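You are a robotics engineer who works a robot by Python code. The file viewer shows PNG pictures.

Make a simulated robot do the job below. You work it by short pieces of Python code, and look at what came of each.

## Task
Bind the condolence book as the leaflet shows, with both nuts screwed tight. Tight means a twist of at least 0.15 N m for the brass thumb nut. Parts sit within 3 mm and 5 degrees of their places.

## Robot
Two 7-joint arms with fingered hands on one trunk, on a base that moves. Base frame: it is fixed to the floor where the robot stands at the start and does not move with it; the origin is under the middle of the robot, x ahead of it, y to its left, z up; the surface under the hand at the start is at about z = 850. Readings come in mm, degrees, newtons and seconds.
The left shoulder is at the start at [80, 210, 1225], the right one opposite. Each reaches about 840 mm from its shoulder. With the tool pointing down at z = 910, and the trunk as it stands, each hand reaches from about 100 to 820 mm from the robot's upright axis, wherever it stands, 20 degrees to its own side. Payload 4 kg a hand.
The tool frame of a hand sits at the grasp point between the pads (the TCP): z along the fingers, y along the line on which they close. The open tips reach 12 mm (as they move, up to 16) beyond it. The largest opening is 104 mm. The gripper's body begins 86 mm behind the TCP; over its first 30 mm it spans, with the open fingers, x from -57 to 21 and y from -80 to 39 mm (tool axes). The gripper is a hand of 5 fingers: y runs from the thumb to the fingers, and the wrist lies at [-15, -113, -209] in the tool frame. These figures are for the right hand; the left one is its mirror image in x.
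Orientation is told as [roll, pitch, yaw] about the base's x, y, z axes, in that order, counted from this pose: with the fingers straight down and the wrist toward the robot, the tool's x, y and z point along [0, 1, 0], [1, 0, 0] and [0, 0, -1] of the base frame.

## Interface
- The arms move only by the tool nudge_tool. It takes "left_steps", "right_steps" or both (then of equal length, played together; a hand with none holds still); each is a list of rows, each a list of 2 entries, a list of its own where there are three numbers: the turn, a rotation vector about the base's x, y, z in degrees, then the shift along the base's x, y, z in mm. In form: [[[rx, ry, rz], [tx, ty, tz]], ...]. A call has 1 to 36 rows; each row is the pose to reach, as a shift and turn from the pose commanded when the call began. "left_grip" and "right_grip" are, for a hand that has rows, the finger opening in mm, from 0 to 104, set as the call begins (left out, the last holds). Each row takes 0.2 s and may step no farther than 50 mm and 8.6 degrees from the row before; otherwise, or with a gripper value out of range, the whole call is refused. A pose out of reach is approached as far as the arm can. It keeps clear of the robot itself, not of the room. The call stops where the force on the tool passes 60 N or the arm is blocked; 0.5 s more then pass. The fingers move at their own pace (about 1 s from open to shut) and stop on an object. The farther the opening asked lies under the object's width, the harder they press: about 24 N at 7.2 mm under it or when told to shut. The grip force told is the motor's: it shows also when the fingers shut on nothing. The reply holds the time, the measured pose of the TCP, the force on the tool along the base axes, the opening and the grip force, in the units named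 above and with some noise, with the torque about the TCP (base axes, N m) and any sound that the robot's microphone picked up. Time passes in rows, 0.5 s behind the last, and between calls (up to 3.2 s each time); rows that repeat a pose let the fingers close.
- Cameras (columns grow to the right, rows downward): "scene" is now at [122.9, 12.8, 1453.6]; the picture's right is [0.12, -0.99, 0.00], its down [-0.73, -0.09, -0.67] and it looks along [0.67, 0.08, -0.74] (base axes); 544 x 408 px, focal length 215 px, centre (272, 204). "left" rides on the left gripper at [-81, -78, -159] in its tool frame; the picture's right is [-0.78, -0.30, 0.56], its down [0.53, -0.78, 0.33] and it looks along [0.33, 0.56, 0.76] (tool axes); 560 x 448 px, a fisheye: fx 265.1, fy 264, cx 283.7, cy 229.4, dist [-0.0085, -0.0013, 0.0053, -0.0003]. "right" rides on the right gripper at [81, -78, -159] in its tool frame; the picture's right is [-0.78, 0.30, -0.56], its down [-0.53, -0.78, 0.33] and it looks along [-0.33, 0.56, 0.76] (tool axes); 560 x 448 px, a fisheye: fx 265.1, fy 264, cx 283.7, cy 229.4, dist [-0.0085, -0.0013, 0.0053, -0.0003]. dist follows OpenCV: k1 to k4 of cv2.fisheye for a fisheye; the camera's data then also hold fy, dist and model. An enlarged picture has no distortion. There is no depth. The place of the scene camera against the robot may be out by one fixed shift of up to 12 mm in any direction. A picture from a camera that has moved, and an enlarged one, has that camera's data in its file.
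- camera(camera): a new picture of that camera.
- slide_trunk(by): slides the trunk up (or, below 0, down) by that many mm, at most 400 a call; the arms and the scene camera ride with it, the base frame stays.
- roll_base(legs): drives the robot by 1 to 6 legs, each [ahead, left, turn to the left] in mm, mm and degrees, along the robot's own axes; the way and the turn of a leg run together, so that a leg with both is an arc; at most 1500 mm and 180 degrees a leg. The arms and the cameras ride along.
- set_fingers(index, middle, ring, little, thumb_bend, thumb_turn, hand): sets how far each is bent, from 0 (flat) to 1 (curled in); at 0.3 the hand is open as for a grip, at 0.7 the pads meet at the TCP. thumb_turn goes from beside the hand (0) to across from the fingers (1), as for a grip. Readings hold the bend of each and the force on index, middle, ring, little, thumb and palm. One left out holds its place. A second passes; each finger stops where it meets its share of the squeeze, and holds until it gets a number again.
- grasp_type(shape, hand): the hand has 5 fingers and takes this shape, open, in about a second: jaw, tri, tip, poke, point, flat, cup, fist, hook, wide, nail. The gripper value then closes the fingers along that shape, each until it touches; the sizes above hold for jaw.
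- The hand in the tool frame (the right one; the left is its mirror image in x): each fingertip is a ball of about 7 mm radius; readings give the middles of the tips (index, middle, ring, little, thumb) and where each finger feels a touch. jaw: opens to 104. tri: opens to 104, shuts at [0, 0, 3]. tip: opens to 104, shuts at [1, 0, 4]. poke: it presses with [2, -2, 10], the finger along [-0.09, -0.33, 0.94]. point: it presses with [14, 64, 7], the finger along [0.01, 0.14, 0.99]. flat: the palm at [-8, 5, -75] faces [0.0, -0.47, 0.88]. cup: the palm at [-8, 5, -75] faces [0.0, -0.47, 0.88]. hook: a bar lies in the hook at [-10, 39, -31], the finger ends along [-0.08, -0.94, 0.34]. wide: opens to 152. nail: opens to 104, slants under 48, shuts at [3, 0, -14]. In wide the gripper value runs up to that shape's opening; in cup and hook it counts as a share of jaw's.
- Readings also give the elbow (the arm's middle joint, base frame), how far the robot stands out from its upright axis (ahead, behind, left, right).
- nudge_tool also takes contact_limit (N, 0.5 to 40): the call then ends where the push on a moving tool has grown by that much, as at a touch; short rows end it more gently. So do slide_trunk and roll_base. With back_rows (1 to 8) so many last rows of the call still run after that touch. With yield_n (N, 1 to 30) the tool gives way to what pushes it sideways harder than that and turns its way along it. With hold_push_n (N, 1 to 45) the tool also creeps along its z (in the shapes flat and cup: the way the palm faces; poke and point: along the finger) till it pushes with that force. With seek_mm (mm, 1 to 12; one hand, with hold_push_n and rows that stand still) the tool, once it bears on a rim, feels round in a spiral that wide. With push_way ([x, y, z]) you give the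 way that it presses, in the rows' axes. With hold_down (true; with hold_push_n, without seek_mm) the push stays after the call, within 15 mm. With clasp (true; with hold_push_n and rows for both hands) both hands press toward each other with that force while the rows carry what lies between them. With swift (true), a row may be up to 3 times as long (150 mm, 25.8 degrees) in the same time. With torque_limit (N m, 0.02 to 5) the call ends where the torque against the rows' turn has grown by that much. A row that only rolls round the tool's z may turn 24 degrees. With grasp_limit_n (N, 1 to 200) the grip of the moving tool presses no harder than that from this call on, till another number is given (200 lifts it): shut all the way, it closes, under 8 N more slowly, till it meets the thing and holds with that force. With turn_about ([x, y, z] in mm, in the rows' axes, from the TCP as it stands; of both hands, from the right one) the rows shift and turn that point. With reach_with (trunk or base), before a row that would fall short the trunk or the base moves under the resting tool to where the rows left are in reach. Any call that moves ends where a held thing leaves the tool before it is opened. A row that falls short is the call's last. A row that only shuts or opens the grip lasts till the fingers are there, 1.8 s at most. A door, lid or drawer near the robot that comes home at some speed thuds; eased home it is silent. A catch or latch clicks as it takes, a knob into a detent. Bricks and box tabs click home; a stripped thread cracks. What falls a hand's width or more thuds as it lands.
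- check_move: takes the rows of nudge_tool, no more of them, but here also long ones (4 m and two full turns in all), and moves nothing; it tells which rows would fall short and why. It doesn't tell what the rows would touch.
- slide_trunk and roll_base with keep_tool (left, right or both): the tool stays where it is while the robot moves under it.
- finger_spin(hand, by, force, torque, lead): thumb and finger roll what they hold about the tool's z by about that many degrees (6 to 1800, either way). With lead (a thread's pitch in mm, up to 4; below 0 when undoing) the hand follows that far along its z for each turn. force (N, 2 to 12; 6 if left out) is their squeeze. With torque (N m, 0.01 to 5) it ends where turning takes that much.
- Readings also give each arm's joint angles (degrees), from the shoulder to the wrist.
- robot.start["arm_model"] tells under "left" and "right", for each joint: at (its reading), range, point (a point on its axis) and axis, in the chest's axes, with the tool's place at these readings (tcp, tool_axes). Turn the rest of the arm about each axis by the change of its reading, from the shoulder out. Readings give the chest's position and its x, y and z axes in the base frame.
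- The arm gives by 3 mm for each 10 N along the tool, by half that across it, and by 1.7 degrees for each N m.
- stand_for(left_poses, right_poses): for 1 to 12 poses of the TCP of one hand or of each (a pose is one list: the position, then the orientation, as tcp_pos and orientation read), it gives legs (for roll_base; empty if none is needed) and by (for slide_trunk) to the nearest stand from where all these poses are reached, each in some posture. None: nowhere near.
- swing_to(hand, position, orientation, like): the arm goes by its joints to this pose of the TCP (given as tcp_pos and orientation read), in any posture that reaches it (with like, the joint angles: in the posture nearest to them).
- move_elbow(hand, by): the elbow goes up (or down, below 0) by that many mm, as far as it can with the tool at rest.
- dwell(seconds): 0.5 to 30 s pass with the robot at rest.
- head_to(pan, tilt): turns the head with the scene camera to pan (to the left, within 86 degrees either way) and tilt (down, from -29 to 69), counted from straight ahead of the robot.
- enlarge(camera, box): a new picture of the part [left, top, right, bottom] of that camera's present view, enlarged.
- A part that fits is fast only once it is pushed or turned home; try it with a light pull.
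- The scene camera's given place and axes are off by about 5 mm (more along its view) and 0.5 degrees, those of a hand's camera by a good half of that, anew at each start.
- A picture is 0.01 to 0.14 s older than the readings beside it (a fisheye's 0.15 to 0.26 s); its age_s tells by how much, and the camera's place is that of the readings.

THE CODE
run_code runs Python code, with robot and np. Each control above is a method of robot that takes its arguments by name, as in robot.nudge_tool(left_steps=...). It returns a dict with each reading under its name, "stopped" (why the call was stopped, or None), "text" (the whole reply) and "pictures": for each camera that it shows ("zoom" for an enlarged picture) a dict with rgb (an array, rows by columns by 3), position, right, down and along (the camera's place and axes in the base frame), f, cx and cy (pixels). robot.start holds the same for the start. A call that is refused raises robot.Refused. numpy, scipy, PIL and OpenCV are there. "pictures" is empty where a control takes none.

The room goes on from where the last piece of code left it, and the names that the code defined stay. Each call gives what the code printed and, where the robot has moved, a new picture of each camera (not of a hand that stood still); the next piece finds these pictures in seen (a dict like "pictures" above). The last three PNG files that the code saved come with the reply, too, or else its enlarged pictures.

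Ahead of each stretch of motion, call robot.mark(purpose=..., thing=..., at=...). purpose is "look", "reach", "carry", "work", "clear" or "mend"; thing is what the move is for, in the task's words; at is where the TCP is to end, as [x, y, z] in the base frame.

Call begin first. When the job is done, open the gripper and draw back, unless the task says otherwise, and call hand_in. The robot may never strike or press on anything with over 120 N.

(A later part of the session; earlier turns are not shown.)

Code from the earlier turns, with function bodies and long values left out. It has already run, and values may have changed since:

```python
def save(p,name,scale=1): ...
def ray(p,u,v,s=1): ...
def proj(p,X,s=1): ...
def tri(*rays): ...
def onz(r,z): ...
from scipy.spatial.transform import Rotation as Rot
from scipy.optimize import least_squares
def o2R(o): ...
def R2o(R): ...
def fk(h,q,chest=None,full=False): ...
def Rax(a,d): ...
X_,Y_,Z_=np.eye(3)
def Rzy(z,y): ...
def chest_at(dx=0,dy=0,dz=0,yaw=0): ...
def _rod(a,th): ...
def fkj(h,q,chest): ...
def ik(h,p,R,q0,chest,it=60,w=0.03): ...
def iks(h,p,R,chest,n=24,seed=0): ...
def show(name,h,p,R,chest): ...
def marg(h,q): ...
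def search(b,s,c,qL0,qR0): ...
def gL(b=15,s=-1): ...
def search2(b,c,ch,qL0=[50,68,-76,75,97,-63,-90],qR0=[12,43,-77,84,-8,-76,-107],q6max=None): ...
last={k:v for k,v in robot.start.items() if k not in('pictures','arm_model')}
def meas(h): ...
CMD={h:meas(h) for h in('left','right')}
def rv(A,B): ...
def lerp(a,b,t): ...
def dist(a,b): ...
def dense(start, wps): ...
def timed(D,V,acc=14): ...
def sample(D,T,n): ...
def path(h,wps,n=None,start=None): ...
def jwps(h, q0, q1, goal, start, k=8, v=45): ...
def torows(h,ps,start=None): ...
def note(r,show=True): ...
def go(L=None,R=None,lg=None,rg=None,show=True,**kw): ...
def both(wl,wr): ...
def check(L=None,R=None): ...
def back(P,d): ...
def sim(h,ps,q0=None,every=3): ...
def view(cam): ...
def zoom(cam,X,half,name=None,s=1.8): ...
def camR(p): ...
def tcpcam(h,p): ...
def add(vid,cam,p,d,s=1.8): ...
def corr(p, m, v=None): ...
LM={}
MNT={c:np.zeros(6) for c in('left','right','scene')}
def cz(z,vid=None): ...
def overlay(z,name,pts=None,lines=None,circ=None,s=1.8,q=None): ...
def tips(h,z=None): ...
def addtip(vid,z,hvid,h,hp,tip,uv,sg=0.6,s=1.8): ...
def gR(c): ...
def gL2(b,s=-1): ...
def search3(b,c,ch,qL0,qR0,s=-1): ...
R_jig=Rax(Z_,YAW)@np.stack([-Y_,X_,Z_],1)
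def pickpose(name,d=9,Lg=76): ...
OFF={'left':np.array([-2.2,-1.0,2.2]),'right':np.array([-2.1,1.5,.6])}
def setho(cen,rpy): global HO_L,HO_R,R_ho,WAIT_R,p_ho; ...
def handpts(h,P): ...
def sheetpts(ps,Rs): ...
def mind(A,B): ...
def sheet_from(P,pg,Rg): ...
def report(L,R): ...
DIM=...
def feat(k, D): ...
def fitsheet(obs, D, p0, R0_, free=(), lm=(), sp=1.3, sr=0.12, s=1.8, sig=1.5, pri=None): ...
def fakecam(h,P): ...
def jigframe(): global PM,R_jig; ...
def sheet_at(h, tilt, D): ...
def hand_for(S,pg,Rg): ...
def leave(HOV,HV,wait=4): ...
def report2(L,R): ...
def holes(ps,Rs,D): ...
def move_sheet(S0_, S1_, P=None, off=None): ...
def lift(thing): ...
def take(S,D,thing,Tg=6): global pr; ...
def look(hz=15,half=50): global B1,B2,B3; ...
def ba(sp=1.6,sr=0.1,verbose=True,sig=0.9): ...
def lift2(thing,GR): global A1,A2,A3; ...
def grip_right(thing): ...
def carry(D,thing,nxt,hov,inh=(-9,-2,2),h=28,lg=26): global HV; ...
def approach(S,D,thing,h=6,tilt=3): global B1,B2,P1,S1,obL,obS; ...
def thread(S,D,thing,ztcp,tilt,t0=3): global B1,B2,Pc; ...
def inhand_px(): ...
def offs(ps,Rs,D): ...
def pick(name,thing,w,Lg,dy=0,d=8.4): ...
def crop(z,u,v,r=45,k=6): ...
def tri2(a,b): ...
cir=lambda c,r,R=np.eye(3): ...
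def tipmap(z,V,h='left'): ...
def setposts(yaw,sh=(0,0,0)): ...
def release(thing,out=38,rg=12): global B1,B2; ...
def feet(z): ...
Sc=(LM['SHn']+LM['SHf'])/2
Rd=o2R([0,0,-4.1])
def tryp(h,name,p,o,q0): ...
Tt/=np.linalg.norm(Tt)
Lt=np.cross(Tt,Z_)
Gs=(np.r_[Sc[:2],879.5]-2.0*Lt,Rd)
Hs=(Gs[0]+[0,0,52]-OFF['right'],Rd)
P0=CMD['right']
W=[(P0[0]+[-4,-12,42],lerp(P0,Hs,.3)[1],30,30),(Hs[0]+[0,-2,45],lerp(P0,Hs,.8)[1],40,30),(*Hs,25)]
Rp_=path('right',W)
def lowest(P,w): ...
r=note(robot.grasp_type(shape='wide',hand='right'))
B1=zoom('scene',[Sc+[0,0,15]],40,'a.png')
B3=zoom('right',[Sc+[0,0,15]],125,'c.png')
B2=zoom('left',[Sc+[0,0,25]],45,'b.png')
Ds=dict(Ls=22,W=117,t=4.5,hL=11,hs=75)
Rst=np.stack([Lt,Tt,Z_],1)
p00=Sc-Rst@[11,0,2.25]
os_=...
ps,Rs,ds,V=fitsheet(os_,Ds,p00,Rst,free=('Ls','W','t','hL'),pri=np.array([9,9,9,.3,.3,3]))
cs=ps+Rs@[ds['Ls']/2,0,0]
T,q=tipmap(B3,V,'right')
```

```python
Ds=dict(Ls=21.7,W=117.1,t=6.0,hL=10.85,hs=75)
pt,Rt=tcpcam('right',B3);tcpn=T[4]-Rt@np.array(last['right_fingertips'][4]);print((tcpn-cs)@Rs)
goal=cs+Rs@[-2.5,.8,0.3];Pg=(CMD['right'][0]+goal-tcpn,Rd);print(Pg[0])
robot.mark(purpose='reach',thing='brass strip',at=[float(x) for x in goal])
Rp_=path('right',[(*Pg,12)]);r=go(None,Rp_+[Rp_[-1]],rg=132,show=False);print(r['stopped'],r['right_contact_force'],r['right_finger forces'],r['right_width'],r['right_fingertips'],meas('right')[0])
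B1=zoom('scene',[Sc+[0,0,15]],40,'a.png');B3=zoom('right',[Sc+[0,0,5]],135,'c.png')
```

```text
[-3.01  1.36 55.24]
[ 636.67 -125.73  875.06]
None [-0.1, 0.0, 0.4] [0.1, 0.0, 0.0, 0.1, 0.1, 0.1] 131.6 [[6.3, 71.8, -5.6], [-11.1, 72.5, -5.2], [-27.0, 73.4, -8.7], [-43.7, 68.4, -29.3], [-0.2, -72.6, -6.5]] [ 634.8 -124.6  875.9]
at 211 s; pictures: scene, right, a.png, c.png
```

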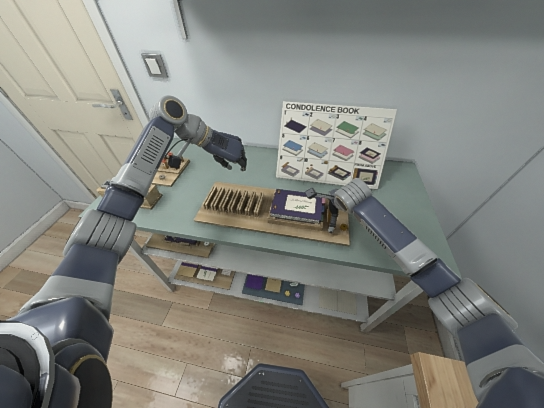

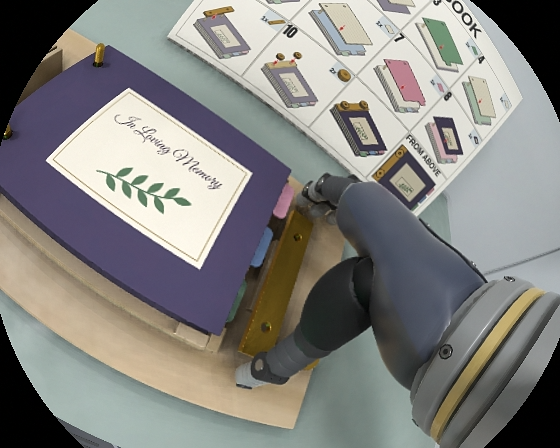

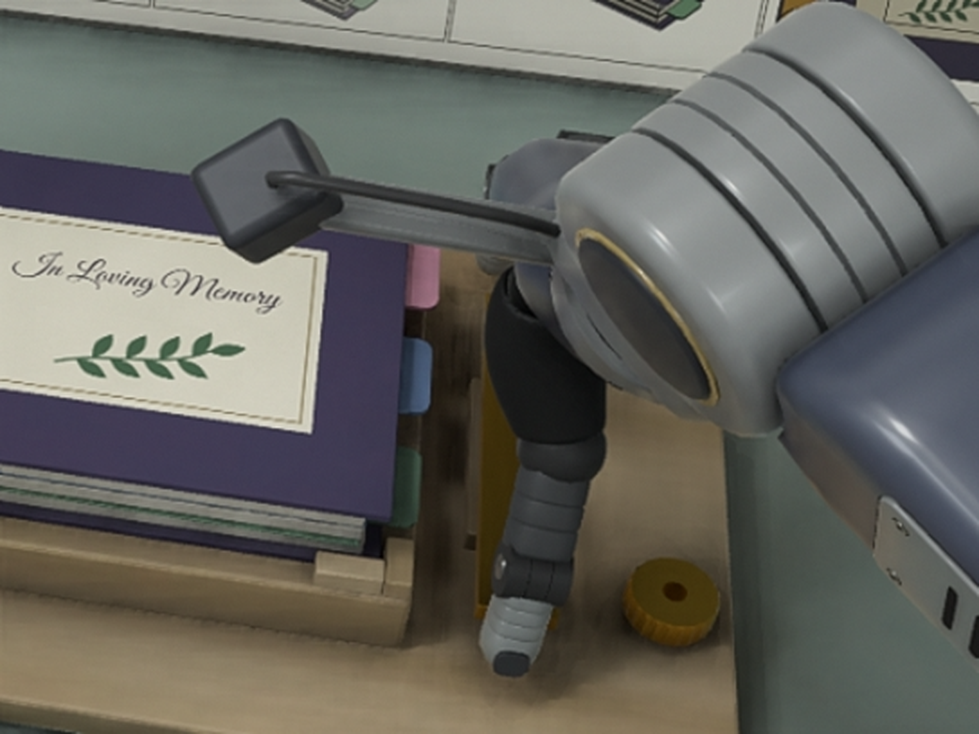

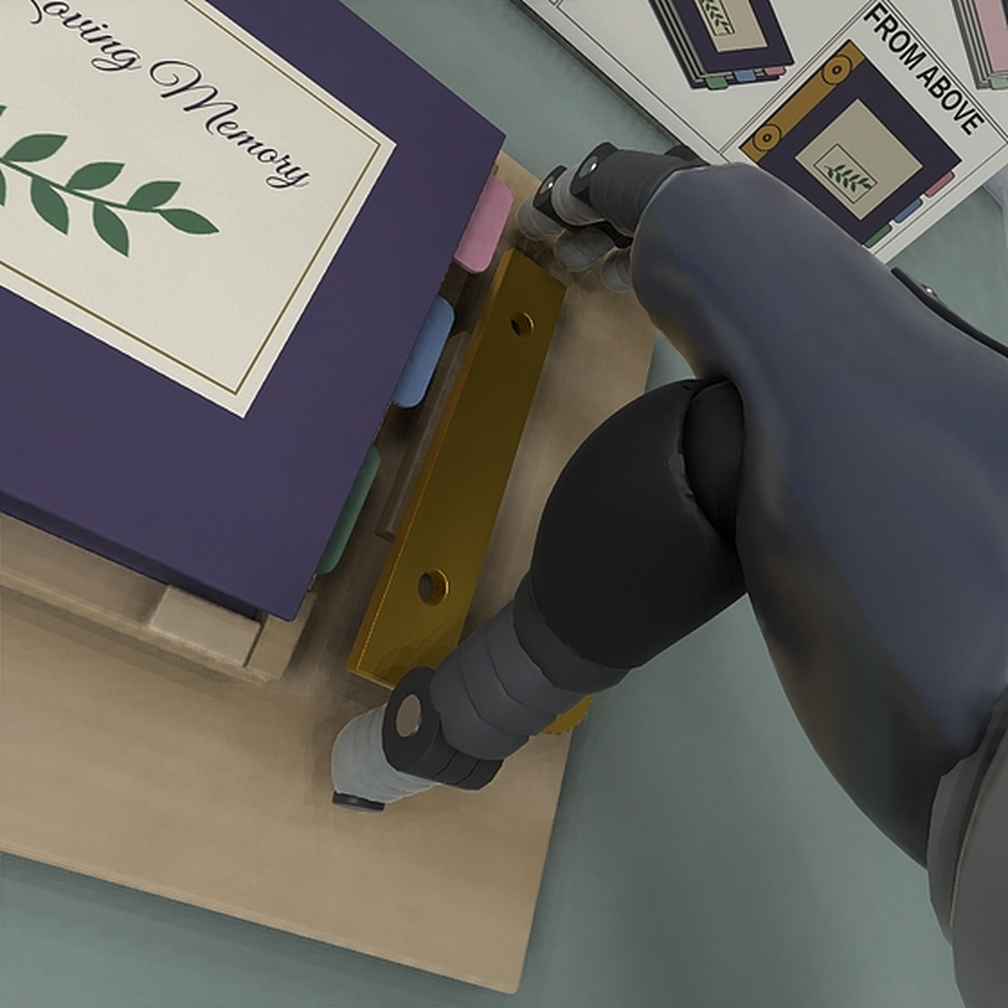

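```python
os2=[(B1,{'sbu':(476,605),'fbd':(556,629),'sbd':(476,619)}),(B3,{'stu':(511,250),'ftu':(565,289),'sbu':(355,671),'sbd':(347,667),'htu':(522,324),'hbu':(433,586)})]
ps,Rs,d,V=fitsheet(os2,Ds,cs-Rst@[10.85,0,0],Rst,pri=np.array([.5,.5,.5,.2,.2,.3]),sp=3)
cs2=ps+Rs@[10.85,0,0];T,q=tipmap(B3,V,'right');print((T-cs2)@Rs)
overlay(B3,'o.png',circ=[(a,7) for a in T],q=q)
overlay(B1,'o1.png',circ=[(a,7) for a in T],q=corr(B1,MNT['scene'],V['scene']))
```

```text
rms 1.37 [('scene', 'sbu', [2.5, -0.0])] {}
   right [ 0.88  0.49  1.25  0.   -0.03 -0.03]
   scene [ 0.41 -1.56  0.5  -0.02 -0.01 -0.02]
[[ -9.02  71.83   7.29]
 [  8.38  72.45   6.77]
 [ 24.31  73.27  10.16]
 [ 41.13  68.18  30.64]
 [ -3.2  -72.6    8.07]]
at 211 s; pictures: o.png, o1.png
```

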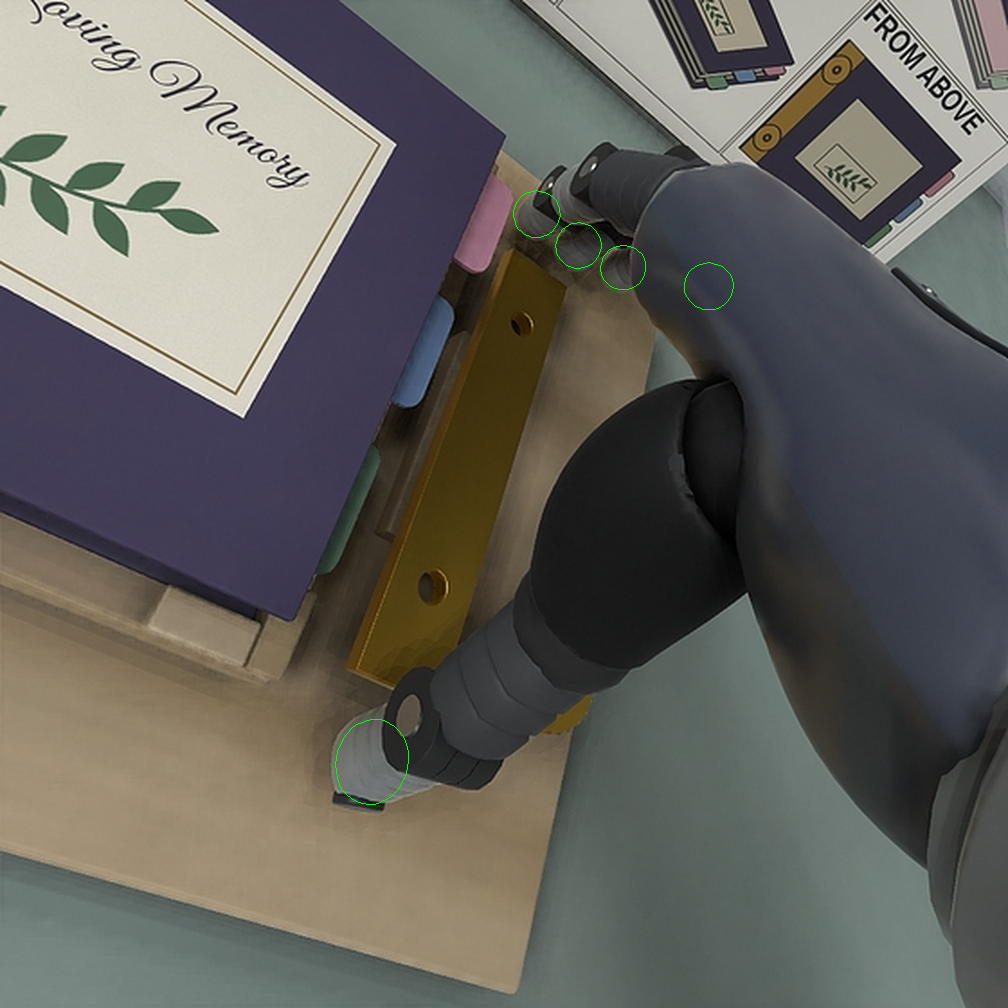

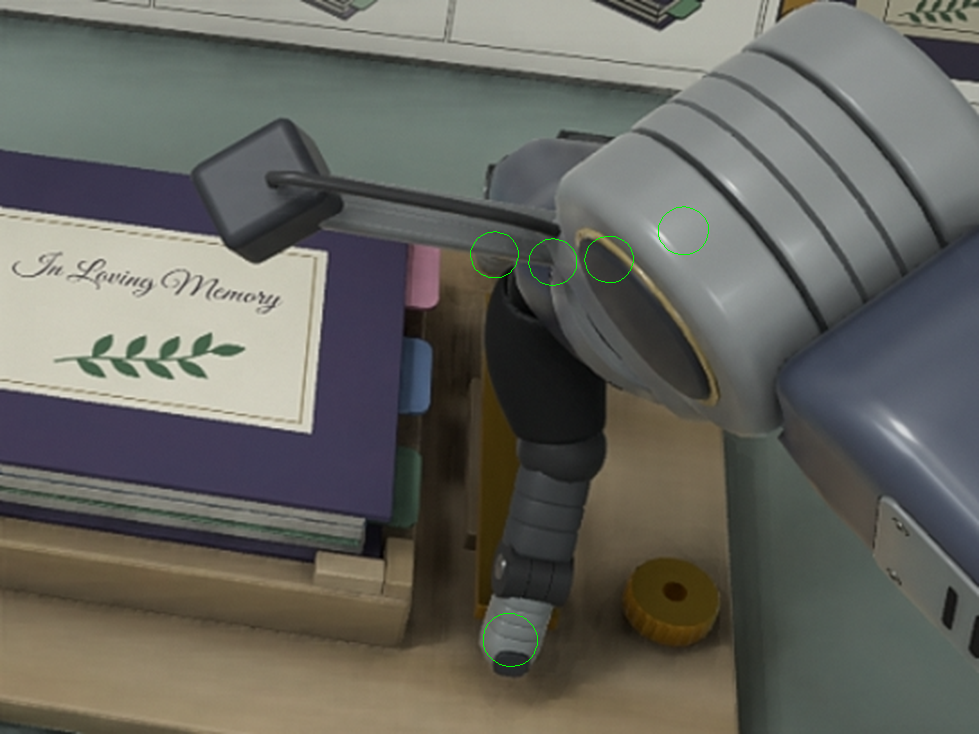

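```python
Pg=(CMD['right'][0]+[0,0,-2.5],Rd)
r=go(None,[Pg]*3,rg=108,grasp_limit_n=16,show=False);print(r['stopped'],r['right_contact_force'],r['right_finger forces'],r['right_width'],r['right_grip_force'],r['right_fingertips'],r.get('right_touch'))
B1=zoom('scene',[Sc+[0,0,15]],40,'a.png');B3=zoom('right',[Sc+[0,0,5]],135,'c.png')
```

```text
None [0.0, 0.2, 1.0] [4.0, 2.2, 0.0, 0.0, 7.0, 0.0] 123.4 15.9 [[5.9, 65.2, -1.8], [-11.3, 65.6, -1.9], [-26.7, 61.7, 0.0], [-43.2, 58.4, -20.6], [0.3, -65.8, -2.1]] [[6.0, 60.0, -4.2], [-11.4, 60.1, -0.5], None, None, [0.0, -59.8, -3.0]]
at 212 s; pictures: scene, right, a.png, c.png
```

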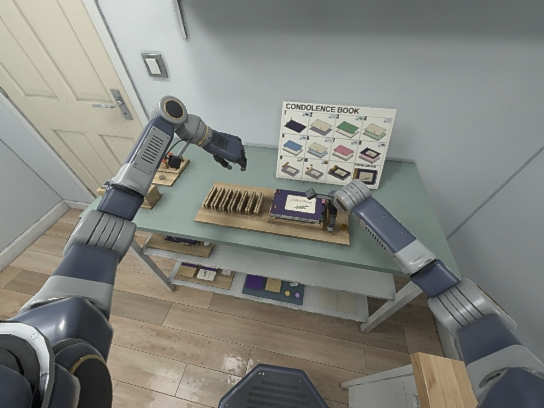

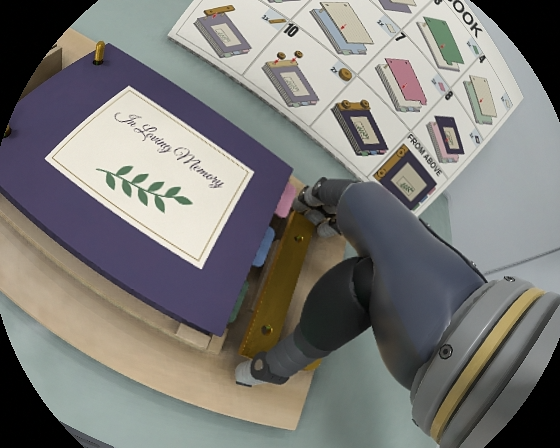

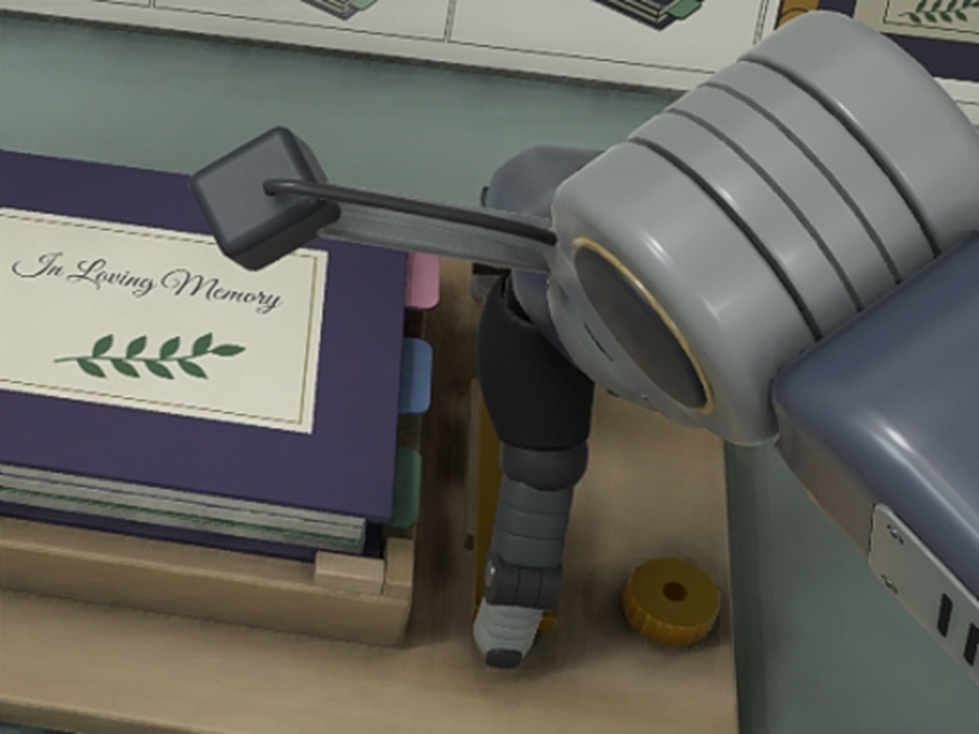

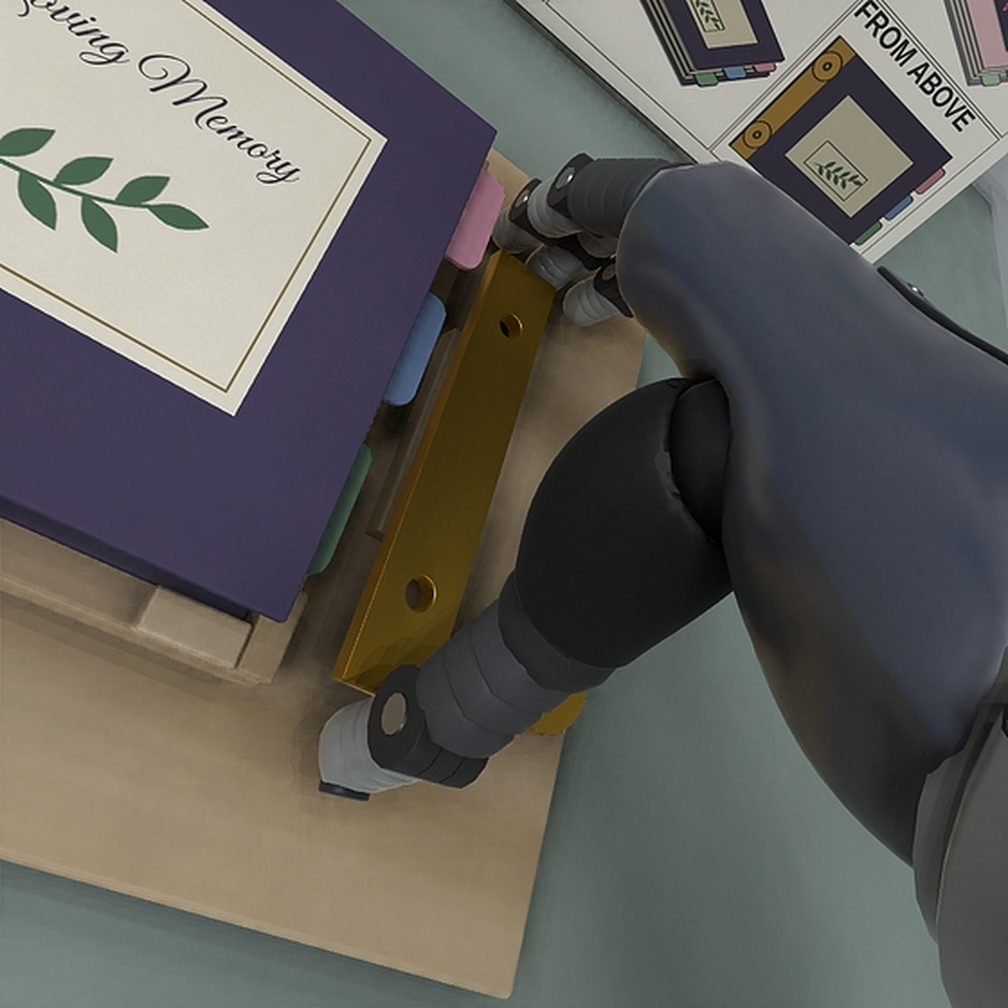

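```python
P0=CMD['right'];dst=(PM+[0,0,3+11])-cs2
Hh=(P0[0]+dst,Rd);print(Hh[0],np.degrees(np.arctan2(R_jig[1,1],R_jig[0,1])))
W=[(P0[0]+[0,0,8],Rd,5,2),(P0[0]+[0,0,72],Rd,22,28),(Hh[0]+[0,-12,8],Rd,32,25),(*Hh,12)]
Rp_=[P0]+path('right',W);print(len(Rp_),[p[0].round().tolist() for p in Rp_])
for dz in(0,-15,-30):print(round(mind(handpts('right',(Hh[0]+[0,0,dz],Rd)),handpts('left',CMD['left']))))
check(None,Rp_+[(Hh[0]+[0,0,-28],Rd)])
```

```text
[649.63  69.49 939.34] -4.111373157147051
13 [[637.0, -126.0, 873.0], [637.0, -126.0, 877.0], [637.0, -126.0, 885.0], [637.0, -126.0, 904.0], [637.0, -125.0, 926.0], [638.0, -108.0, 944.0], [640.0, -78.0, 945.0], [642.0, -47.0, 946.0], [644.0, -16.0, 946.0], [647.0, 15.0, 947.0], [649.0, 44.0, 947.0], [650.0, 63.0, 944.0], [650.0, 69.0, 939.0]]
-1
6
12
every row is in reach
right fingertips at the last pose, as now bent (base frame): [[715.0, 71.0, 915.0], [713.0, 54.0, 913.0], [708.0, 38.0, 913.0], [704.0, 22.0, 933.0], [582.0, 74.0, 914.0]]
at 212 s; pictures: scene
```

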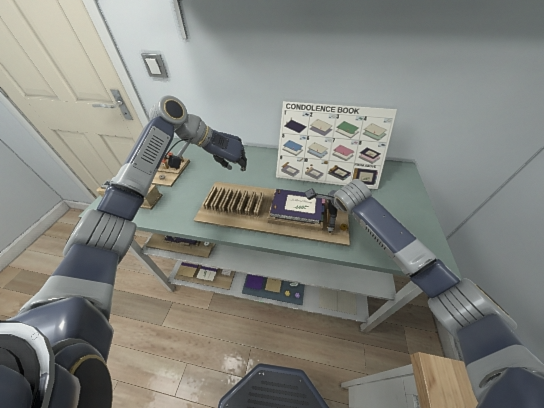

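```python
PL=(CMD['left'][0]+[-10,85,-40],CMD['left'][1])
Lp=path('left',[(*PL,20)]);n=len(Rp_)+2
print(min(round(mind(handpts('right',b),handpts('left',a))) for a,b in zip(Lp+[Lp[-1]]*20,Rp_)))
robot.mark(purpose='carry',thing='brass strip',at=[float(x) for x in Hh[0]])
r=go(Lp,Rp_+[Rp_[-1]]*2);print(r['right_fingertips'],r['right_finger forces'])
B1=zoom('scene',[PM+[0,0,5]],36,'a.png');B2=zoom('left',[PM+[0,0,5]],50,'b.png');B3=zoom('right',[PM+[0,0,10]],125,'c.png')
```

```text
64
left [643.9 285.8 998.7] err [-0.87  2.2   1.12] [-0.09  0.11 -0.3 ] F [-0.5, -0.1, -0.2] M [-0.01, -0.03, -0.02] w 27.6 0.0 ff [0.1, 0.0, 0.1, 0.0, 0.1, 0.1] q [  38.   70.  -46.   49.   85.  -87. -103.]
right [648.1  69.4 940.7] err [-1.53 -0.09  1.36] [ 0.28 -0.22 -0.1 ] F [-0.5, -1.3, -1.8] M [-0.01, 0.02, 0.0] w 115.8 16.3 ff [10.3, 6.8, 0.1, 0.0, 17.2, 0.0] q [-10.  69. -60.  49.  24. -75.  58.]
t 216.0 [4.3, 0.9, 1224.1] {'left_mean force': [-0.04, -0.12, -0.13], 'right_mean force': [0.03, -0.13, -1.54], 'right_touch': [[5.5, 60.4, -1.9], [-10.6, 61.0, -0.3], None, None, [-0.8, -59.2, -0.3]], "left joints allow a turn about the tool's z of": [80.0, -280.0], "right joints allow a turn about the tool's z of": [40.0, -90.0]}
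[[6.4, 66.4, -1.2], [-10.0, 66.4, 0.9], [-26.9, 59.8, 0.0], [-43.2, 57.9, -19.9], [0.2, -63.0, -0.8]] [10.3, 6.8, 0.1, 0.0, 17.2, 0.0]
at 216 s; pictures: scene, right, left, a.png, b.png, c.png
```

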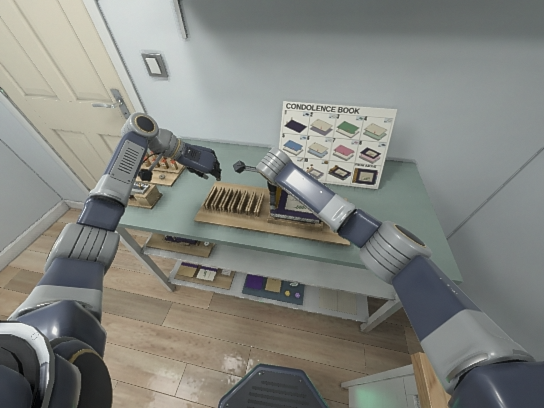

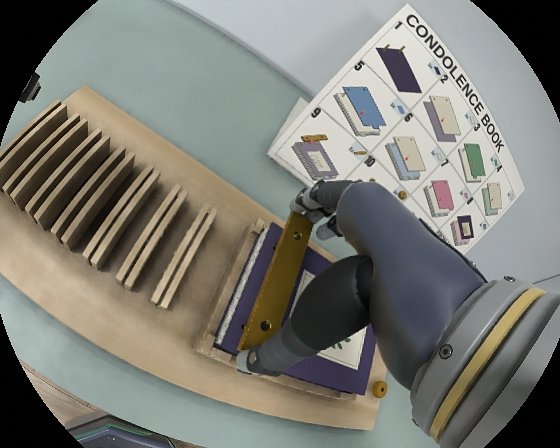

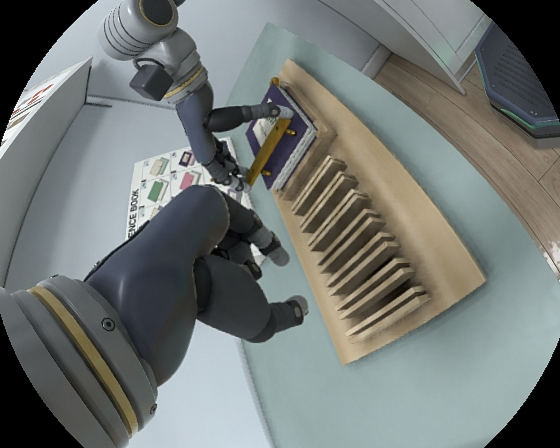

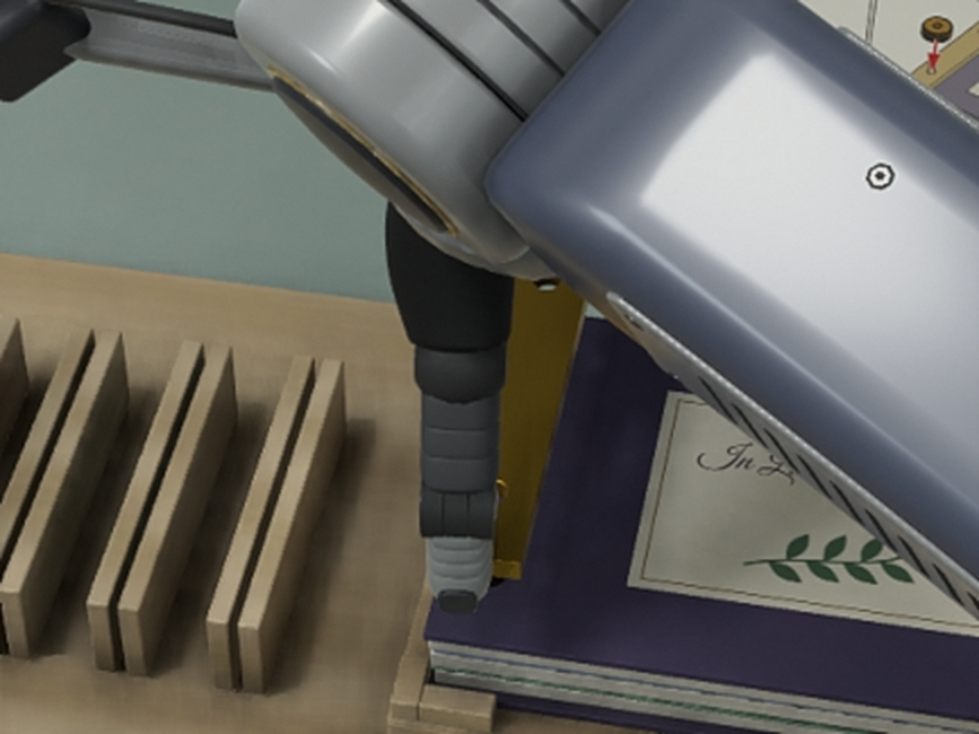

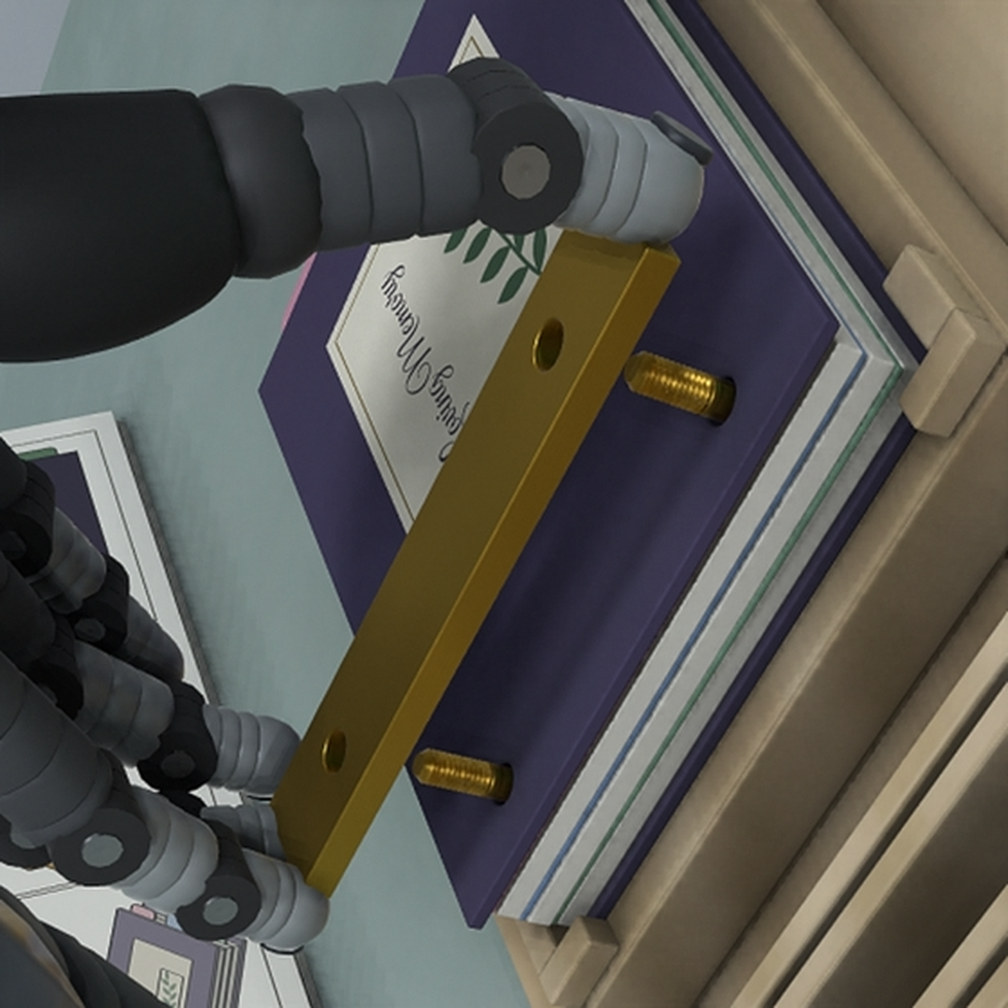

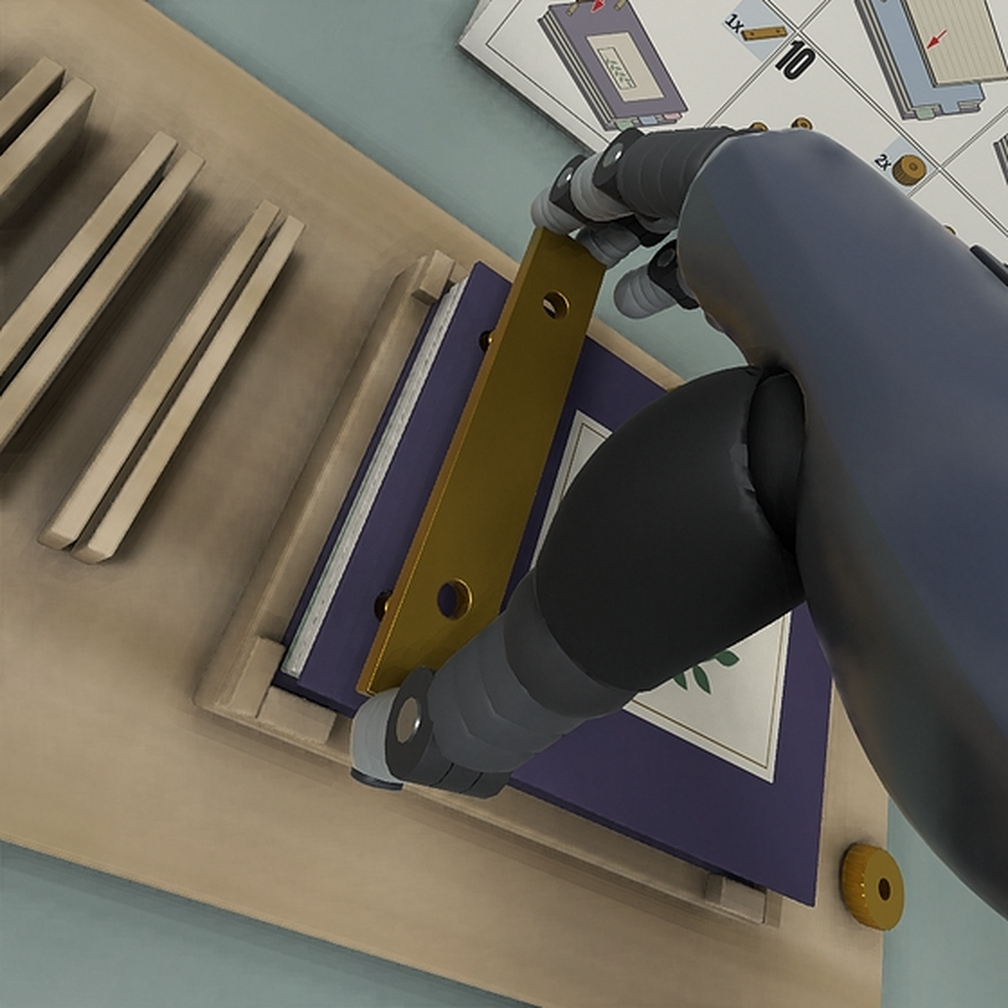

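```python
def fitall(obs,D,p0,R0_,pts={},sp=1.5,sr=.12,s=1.8,sig=1.5,pri=None,featf=None,verbose=True):
    # one pose error per picture; pts: name -> (guess, sigma xyz) free tie points
    featf=featf or feat;names=list(pts);n=len(obs)
    def res(x,det=False):
        R=Rot.from_rotvec(x[3:6],degrees=True).as_matrix()@R0_;p=p0+x[:3];V=x[6:6+6*n].reshape(-1,6);X=x[6+6*n:].reshape(-1,3);r=[];out=[]
        PT={k:np.array(pts[k][0])+X[i] for i,k in enumerate(names)}
        for (z,o),v in zip(obs,V):
            q=corr(z,MNT[z['cam']],v);e=proj(q,[PT[k] if k in PT else LM[k] if k in LM else p+R@featf(k,D) for k in o],s)-np.array(list(o.values()));r.append(e.ravel()/sig)
            out+=[(z['cam'],k,np.round(a,1).tolist()) for k,a in zip(o,e) if np.abs(a).max()>2.5]
        if det:return p,R,PT,V,np.sqrt((np.concatenate(r)**2).mean())*sig,out
        r.append((V/([sp]*3+[sr]*3)).ravel())
        for i,k in enumerate(names):r.append(X[i]/np.array(pts[k][1]))
        if pri is not None:r.append(x[:6]/pri)
        return np.concatenate(r)
    o=least_squares(res,np.zeros(6+6*n+3*len(names)),loss='soft_l1',f_scale=2)
    p,R,PT,V,rms,out=res(o.x,True);sd=np.sqrt(np.diag(np.linalg.pinv(o.jac.T@o.jac)))[:6]
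    if verbose:
        print('rms',round(rms,2),out,'sd',sd)
        for (z,_),v in zip(obs,V):print('  ',z['cam'],v)
    return p,R,PT,V
feet(910.8);Dc=DIM['cover'];Sc0=(np.r_[PM[:2],909.5]-R_jig@[Dc['hL'],0,0],R_jig)
cp=lambda k:Sc0[0]+R_jig@feat(k,Dc)
lab=lambda l,t:Sc0[0]+R_jig@[l,t,1.4]
pts={'Csb':(cp('sbu'),[1,1,.5]),'Cst':(cp('stu'),[1,1,.5]),'Cfb':(cp('fbu'),[1,1,.5]),'Cft':(cp('ftu'),[1,1,.5]),'Lsb':(lab(55,-37),[20,20,.4]),'Lst':(lab(55,37),[20,20,.4]),'Lfb':(lab(147,-37),[20,20,.4]),'Lft':(lab(147,37),[20,20,.4])}
ob=[(B1,{'fbu':(522,564),'fbd':(519,579),'htu':(545,283),'Csb':(424,636),'Lsb':(627,586),'Lst':(669,391)}),
    (B2,{'hbu':(547,345),'htu':(334,751),'sbu':(644,246),'sbd':(681,260),'PN':(633,373),'PF':(419,767),'gN':(721,399),'gF':(503,783),'Csb':(826,322),'Cst':(468,927),'Cft':(259,390),'Lfb':(474,14),'Lft':(326,346)}),
    (B3,{'hbu':(455,599),'htu':(556,305),'sbu':(370,692),'sbd':(359,689),'Cst':(477,261),'Cfb':(816,906),'Lst':(578,409),'Lfb':(773,781)})]
S0=sheet_at(14,0,Ds)
ps,Rs,PT,V=fitall(ob,Ds,*S0,pts);holes(ps,Rs,Ds)
for k in PT:print(k,(PT[k]-Sc0[0])@R_jig)
```

```text
rms 1.61 [('scene', 'fbd', [2.7, 1.2]), ('left', 'hbu', [0.2, -3.1]), ('left', 'PN', [-5.1, -4.2]), ('left', 'PF', [-3.1, -2.3]), ('left', 'gN', [2.2, 3.4])] sd [0.3  0.52 0.42 1.33 0.29 0.22]
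   scene [-0.13 -0.68  0.31 -0.03 -0.01  0.  ]
   left [-0.01 -3.19 -2.31  0.11  0.08  0.01]
   right [ 0.21  1.12  1.57 -0.   -0.04 -0.05]
PN hole - post (L,T,up) [ 0.19  0.31 10.81]
PF hole - post (L,T,up) [-0.5   0.28 12.02]
sheet turn about L,T,N [ 0.97 -1.58  0.51]
Csb [  0.25 -58.69   1.35]
Cst [ 0.27 59.02  1.72]
Cfb [168.43 -59.14   1.37]
Cft [168.47  58.63   1.37]
Lsb [ 46.63 -33.49   1.4 ]
Lst [47.2  35.41  1.63]
Lfb [146.15 -34.56   1.41]
Lft [146.95  34.79   1.4 ]
at 216 s; pictures: none, as the robot has not moved
```

```python
feet(911.7)
for k in pts: pts[k]=(pts[k][0]+[0,0,.9],pts[k][1])
ps,Rs,PT,V=fitall(ob,Ds,*S0,pts);holes(ps,Rs,Ds)
Rk=Rot.from_rotvec(rv(Rs,R_jig)*.35,degrees=True).as_matrix()@R_jig   # keep a part of the uncertain tilt
def strip_at(h):return PM+[0,0,h]-Rk@[Ds['hL'],0,0],Rk
Pa=move_sheet((ps,Rs),strip_at(5.5));Pb=move_sheet((ps,Rs),strip_at(-8.8));print(Pa[0],Pb[0],rv(Pa[1],CMD['right'][1]))
robot.mark(purpose='carry',thing='brass strip',at=[float(x) for x in Pb[0]])
r=go(None,path('right',[(*Pa,3,1),(*Pb,3.5)]),contact_limit=4,show=False);print(r['stopped'],r['right_contact_force'],r['right_torque'],r['right_finger forces'],meas('right')[0],r['right_fingertips'])
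B2=zoom('left',[PM+[0,0,-5]],50,'b.png');B3=zoom('right',[PM+[0,0,-5]],125,'c.png')
```

```text
rms 1.2 [('scene', 'fbd', [2.8, 1.3]), ('left', 'hbu', [0.1, -3.1]), ('left', 'PN', [-1.7, -3.3]), ('left', 'gN', [0.7, 2.6])] sd [0.27 0.51 0.4  1.32 0.28 0.21]
   scene [ 0.06 -0.59  0.43 -0.02 -0.03  0.  ]
   left [ 0.08 -3.4  -2.19  0.06  0.09  0.03]
   right [ 0.23  1.22  2.06 -0.02 -0.04 -0.05]
PN hole - post (L,T,up) [ 0.06  0.29 11.44]
PF hole - post (L,T,up) [-0.57  0.27 12.59]
sheet turn about L,T,N [ 0.92 -1.63  0.47]
[649.35  69.25 932.91] [649.35  69.25 918.61] [ 1.1   0.52 -0.3 ]
None [0.1, -0.4, -1.3] [0.0, 0.04, -0.01] [10.1, 6.8, 0.0, 0.1, 16.8, 0.0] [647.7  68.2 919.8] [[6.2, 65.2, -1.3], [-10.8, 67.0, 0.8], [-26.9, 59.8, 0.0], [-43.2, 57.9, -19.9], [0.8, -64.0, -0.8]]
at 218 s; pictures: scene, right, b.png, c.png
```

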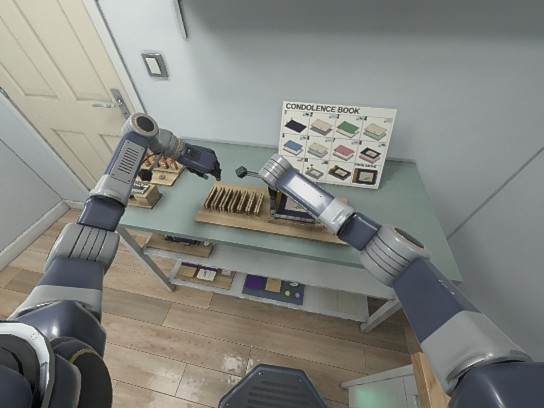

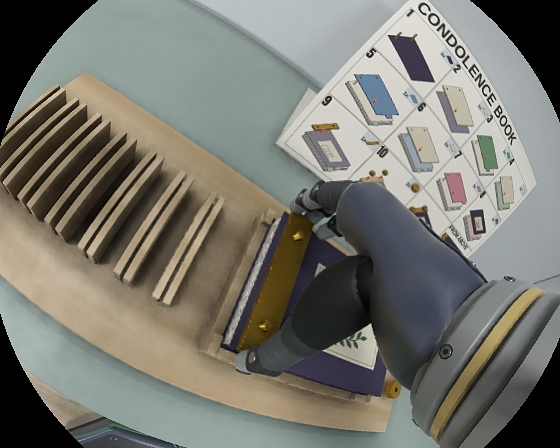

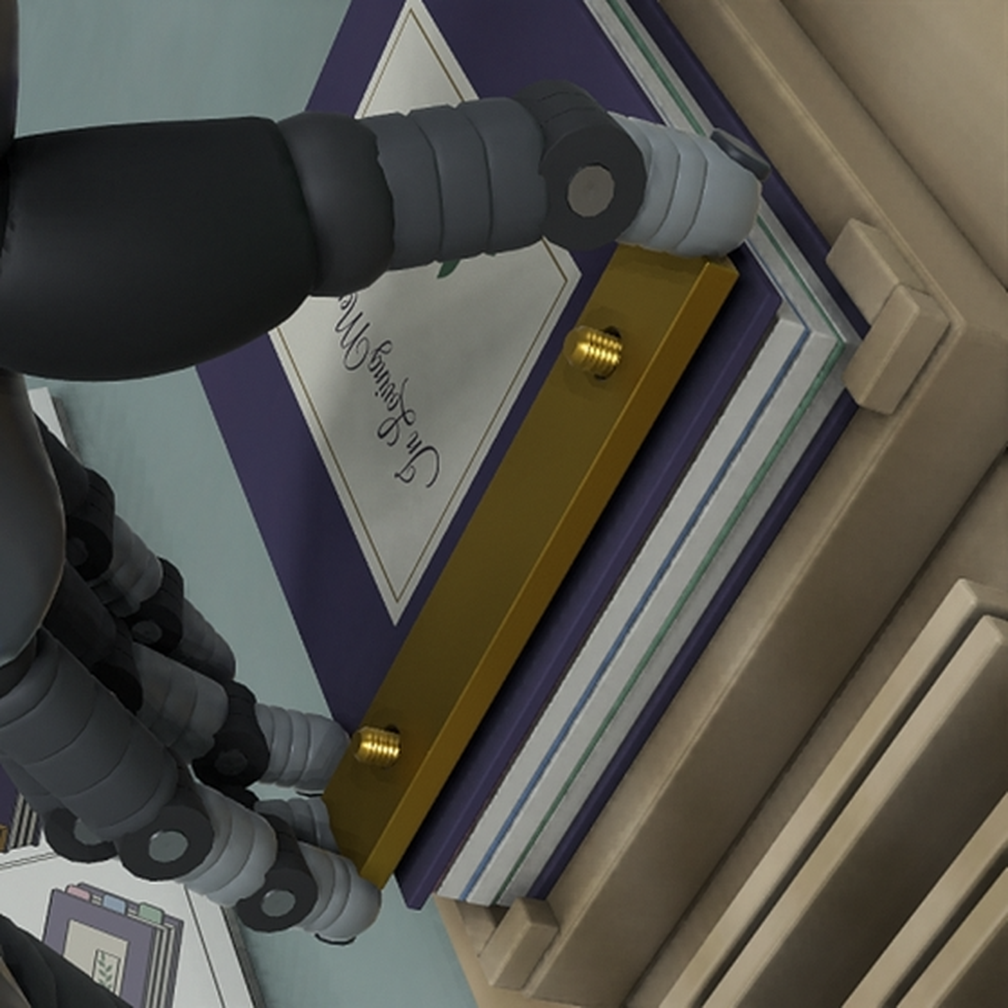

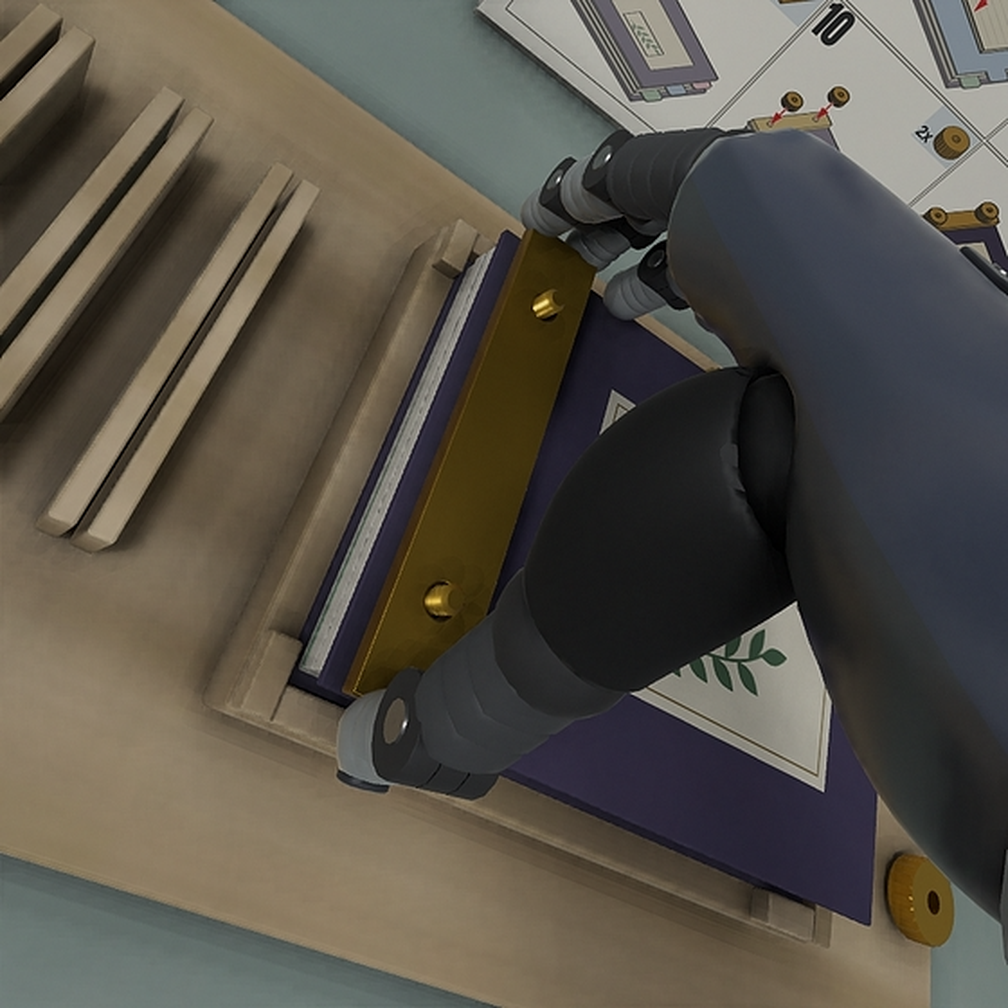

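```python
P0=CMD['right']
robot.mark(purpose='carry',thing='brass strip',at=[float(x) for x in P0[0]+[0,0,-3.6]])
r=go(None,[(P0[0]+[0,0,-2],P0[1]),(P0[0]+[0,0,-3.6],P0[1])],contact_limit=3.5,show=False);print(r['stopped'],r['right_contact_force'],r['right_finger forces'],meas('right')[0])
if r['stopped']: CMD['right']=(meas('right')[0]+[1.5,.5,-1.3],P0[1])
P0=CMD['right'];Rn=o2R([0,0,20])
Hn=(np.array([587.3,-165.5,922])-OFF['right'],Rn)
W=[(P0[0]+[0,0,38],P0[1],16,18),(Hn[0]+[8,45,28],lerp(P0,Hn,.8)[1],42,40),(*Hn,25)]
Rp_=[P0]*2+path('right',W);print([p[0].round().tolist() for p in Rp_])
robot.mark(purpose='clear',thing='brass strip',at=[float(x) for x in Hn[0]])
r=go(None,Rp_,rg=136,show=False);print(r['stopped'],[k for k in r if 'sound' in k or 'heard' in k])
robot.mark(purpose='reach',thing='brass thumb nut',at=[587.3,-165.5,876.5])
r=note(robot.grasp_type(shape='tip',hand='right'));print(r['right_fingertips'])
B1=zoom('scene',[LM['nutR']+[0,20,15]],26,'a.png');B3=zoom('right',[LM['nutR']+[0,10,10]],80,'c.png');B2=zoom('left',[PM+[0,0,-10]],45,'b.png')
```

```text
None [0.0, -0.1, 0.3] [10.4, 7.1, 1.5, 0.0, 17.5, 0.0] [648.5  67.9 917.4]
[[649.0, 69.0, 915.0], [649.0, 69.0, 915.0], [649.0, 69.0, 926.0], [649.0, 68.0, 943.0], [643.0, 45.0, 952.0], [633.0, 6.0, 952.0], [622.0, -34.0, 951.0], [612.0, -75.0, 950.0], [602.0, -112.0, 946.0], [596.0, -140.0, 937.0], [593.0, -159.0, 925.0], [591.0, -166.0, 920.0]]
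None []
left [644.2 285.5 998.8] err [-0.57  1.9   1.22] [-0.   0.  -0.3] F [-0.1, -0.4, 0.7] M [0.0, 0.03, 0.0] w 27.6 0.1 ff [0.0, 0.0, 0.0, 0.0, 0.1, 0.1] q [  38.   70.  -46.   48.   85.  -87. -104.]
right [ 591.1 -166.9  922.3] err [-0.2 -0.4  1.8] [ 0.35 -0.09 -0.1 ] F [0.0, -0.1, -0.2] M [0.01, 0.0, 0.03] w 95.3 0.0 ff [0.0, 0.1, 0.0, 0.0, 0.0, 0.0] q [ 40.  52. -65.  85.  42. -70.  10.]
t 223.6 [4.4, 0.6, 1224.7] {}
[[-0.7, 57.3, 2.0], [-9.1, -2.7, -42.5], [-25.7, -7.0, -53.0], [-36.7, -8.9, -55.4], [0.7, -61.2, 1.1]]
at 226 s; pictures: scene, right, a.png, c.png, b.png
```

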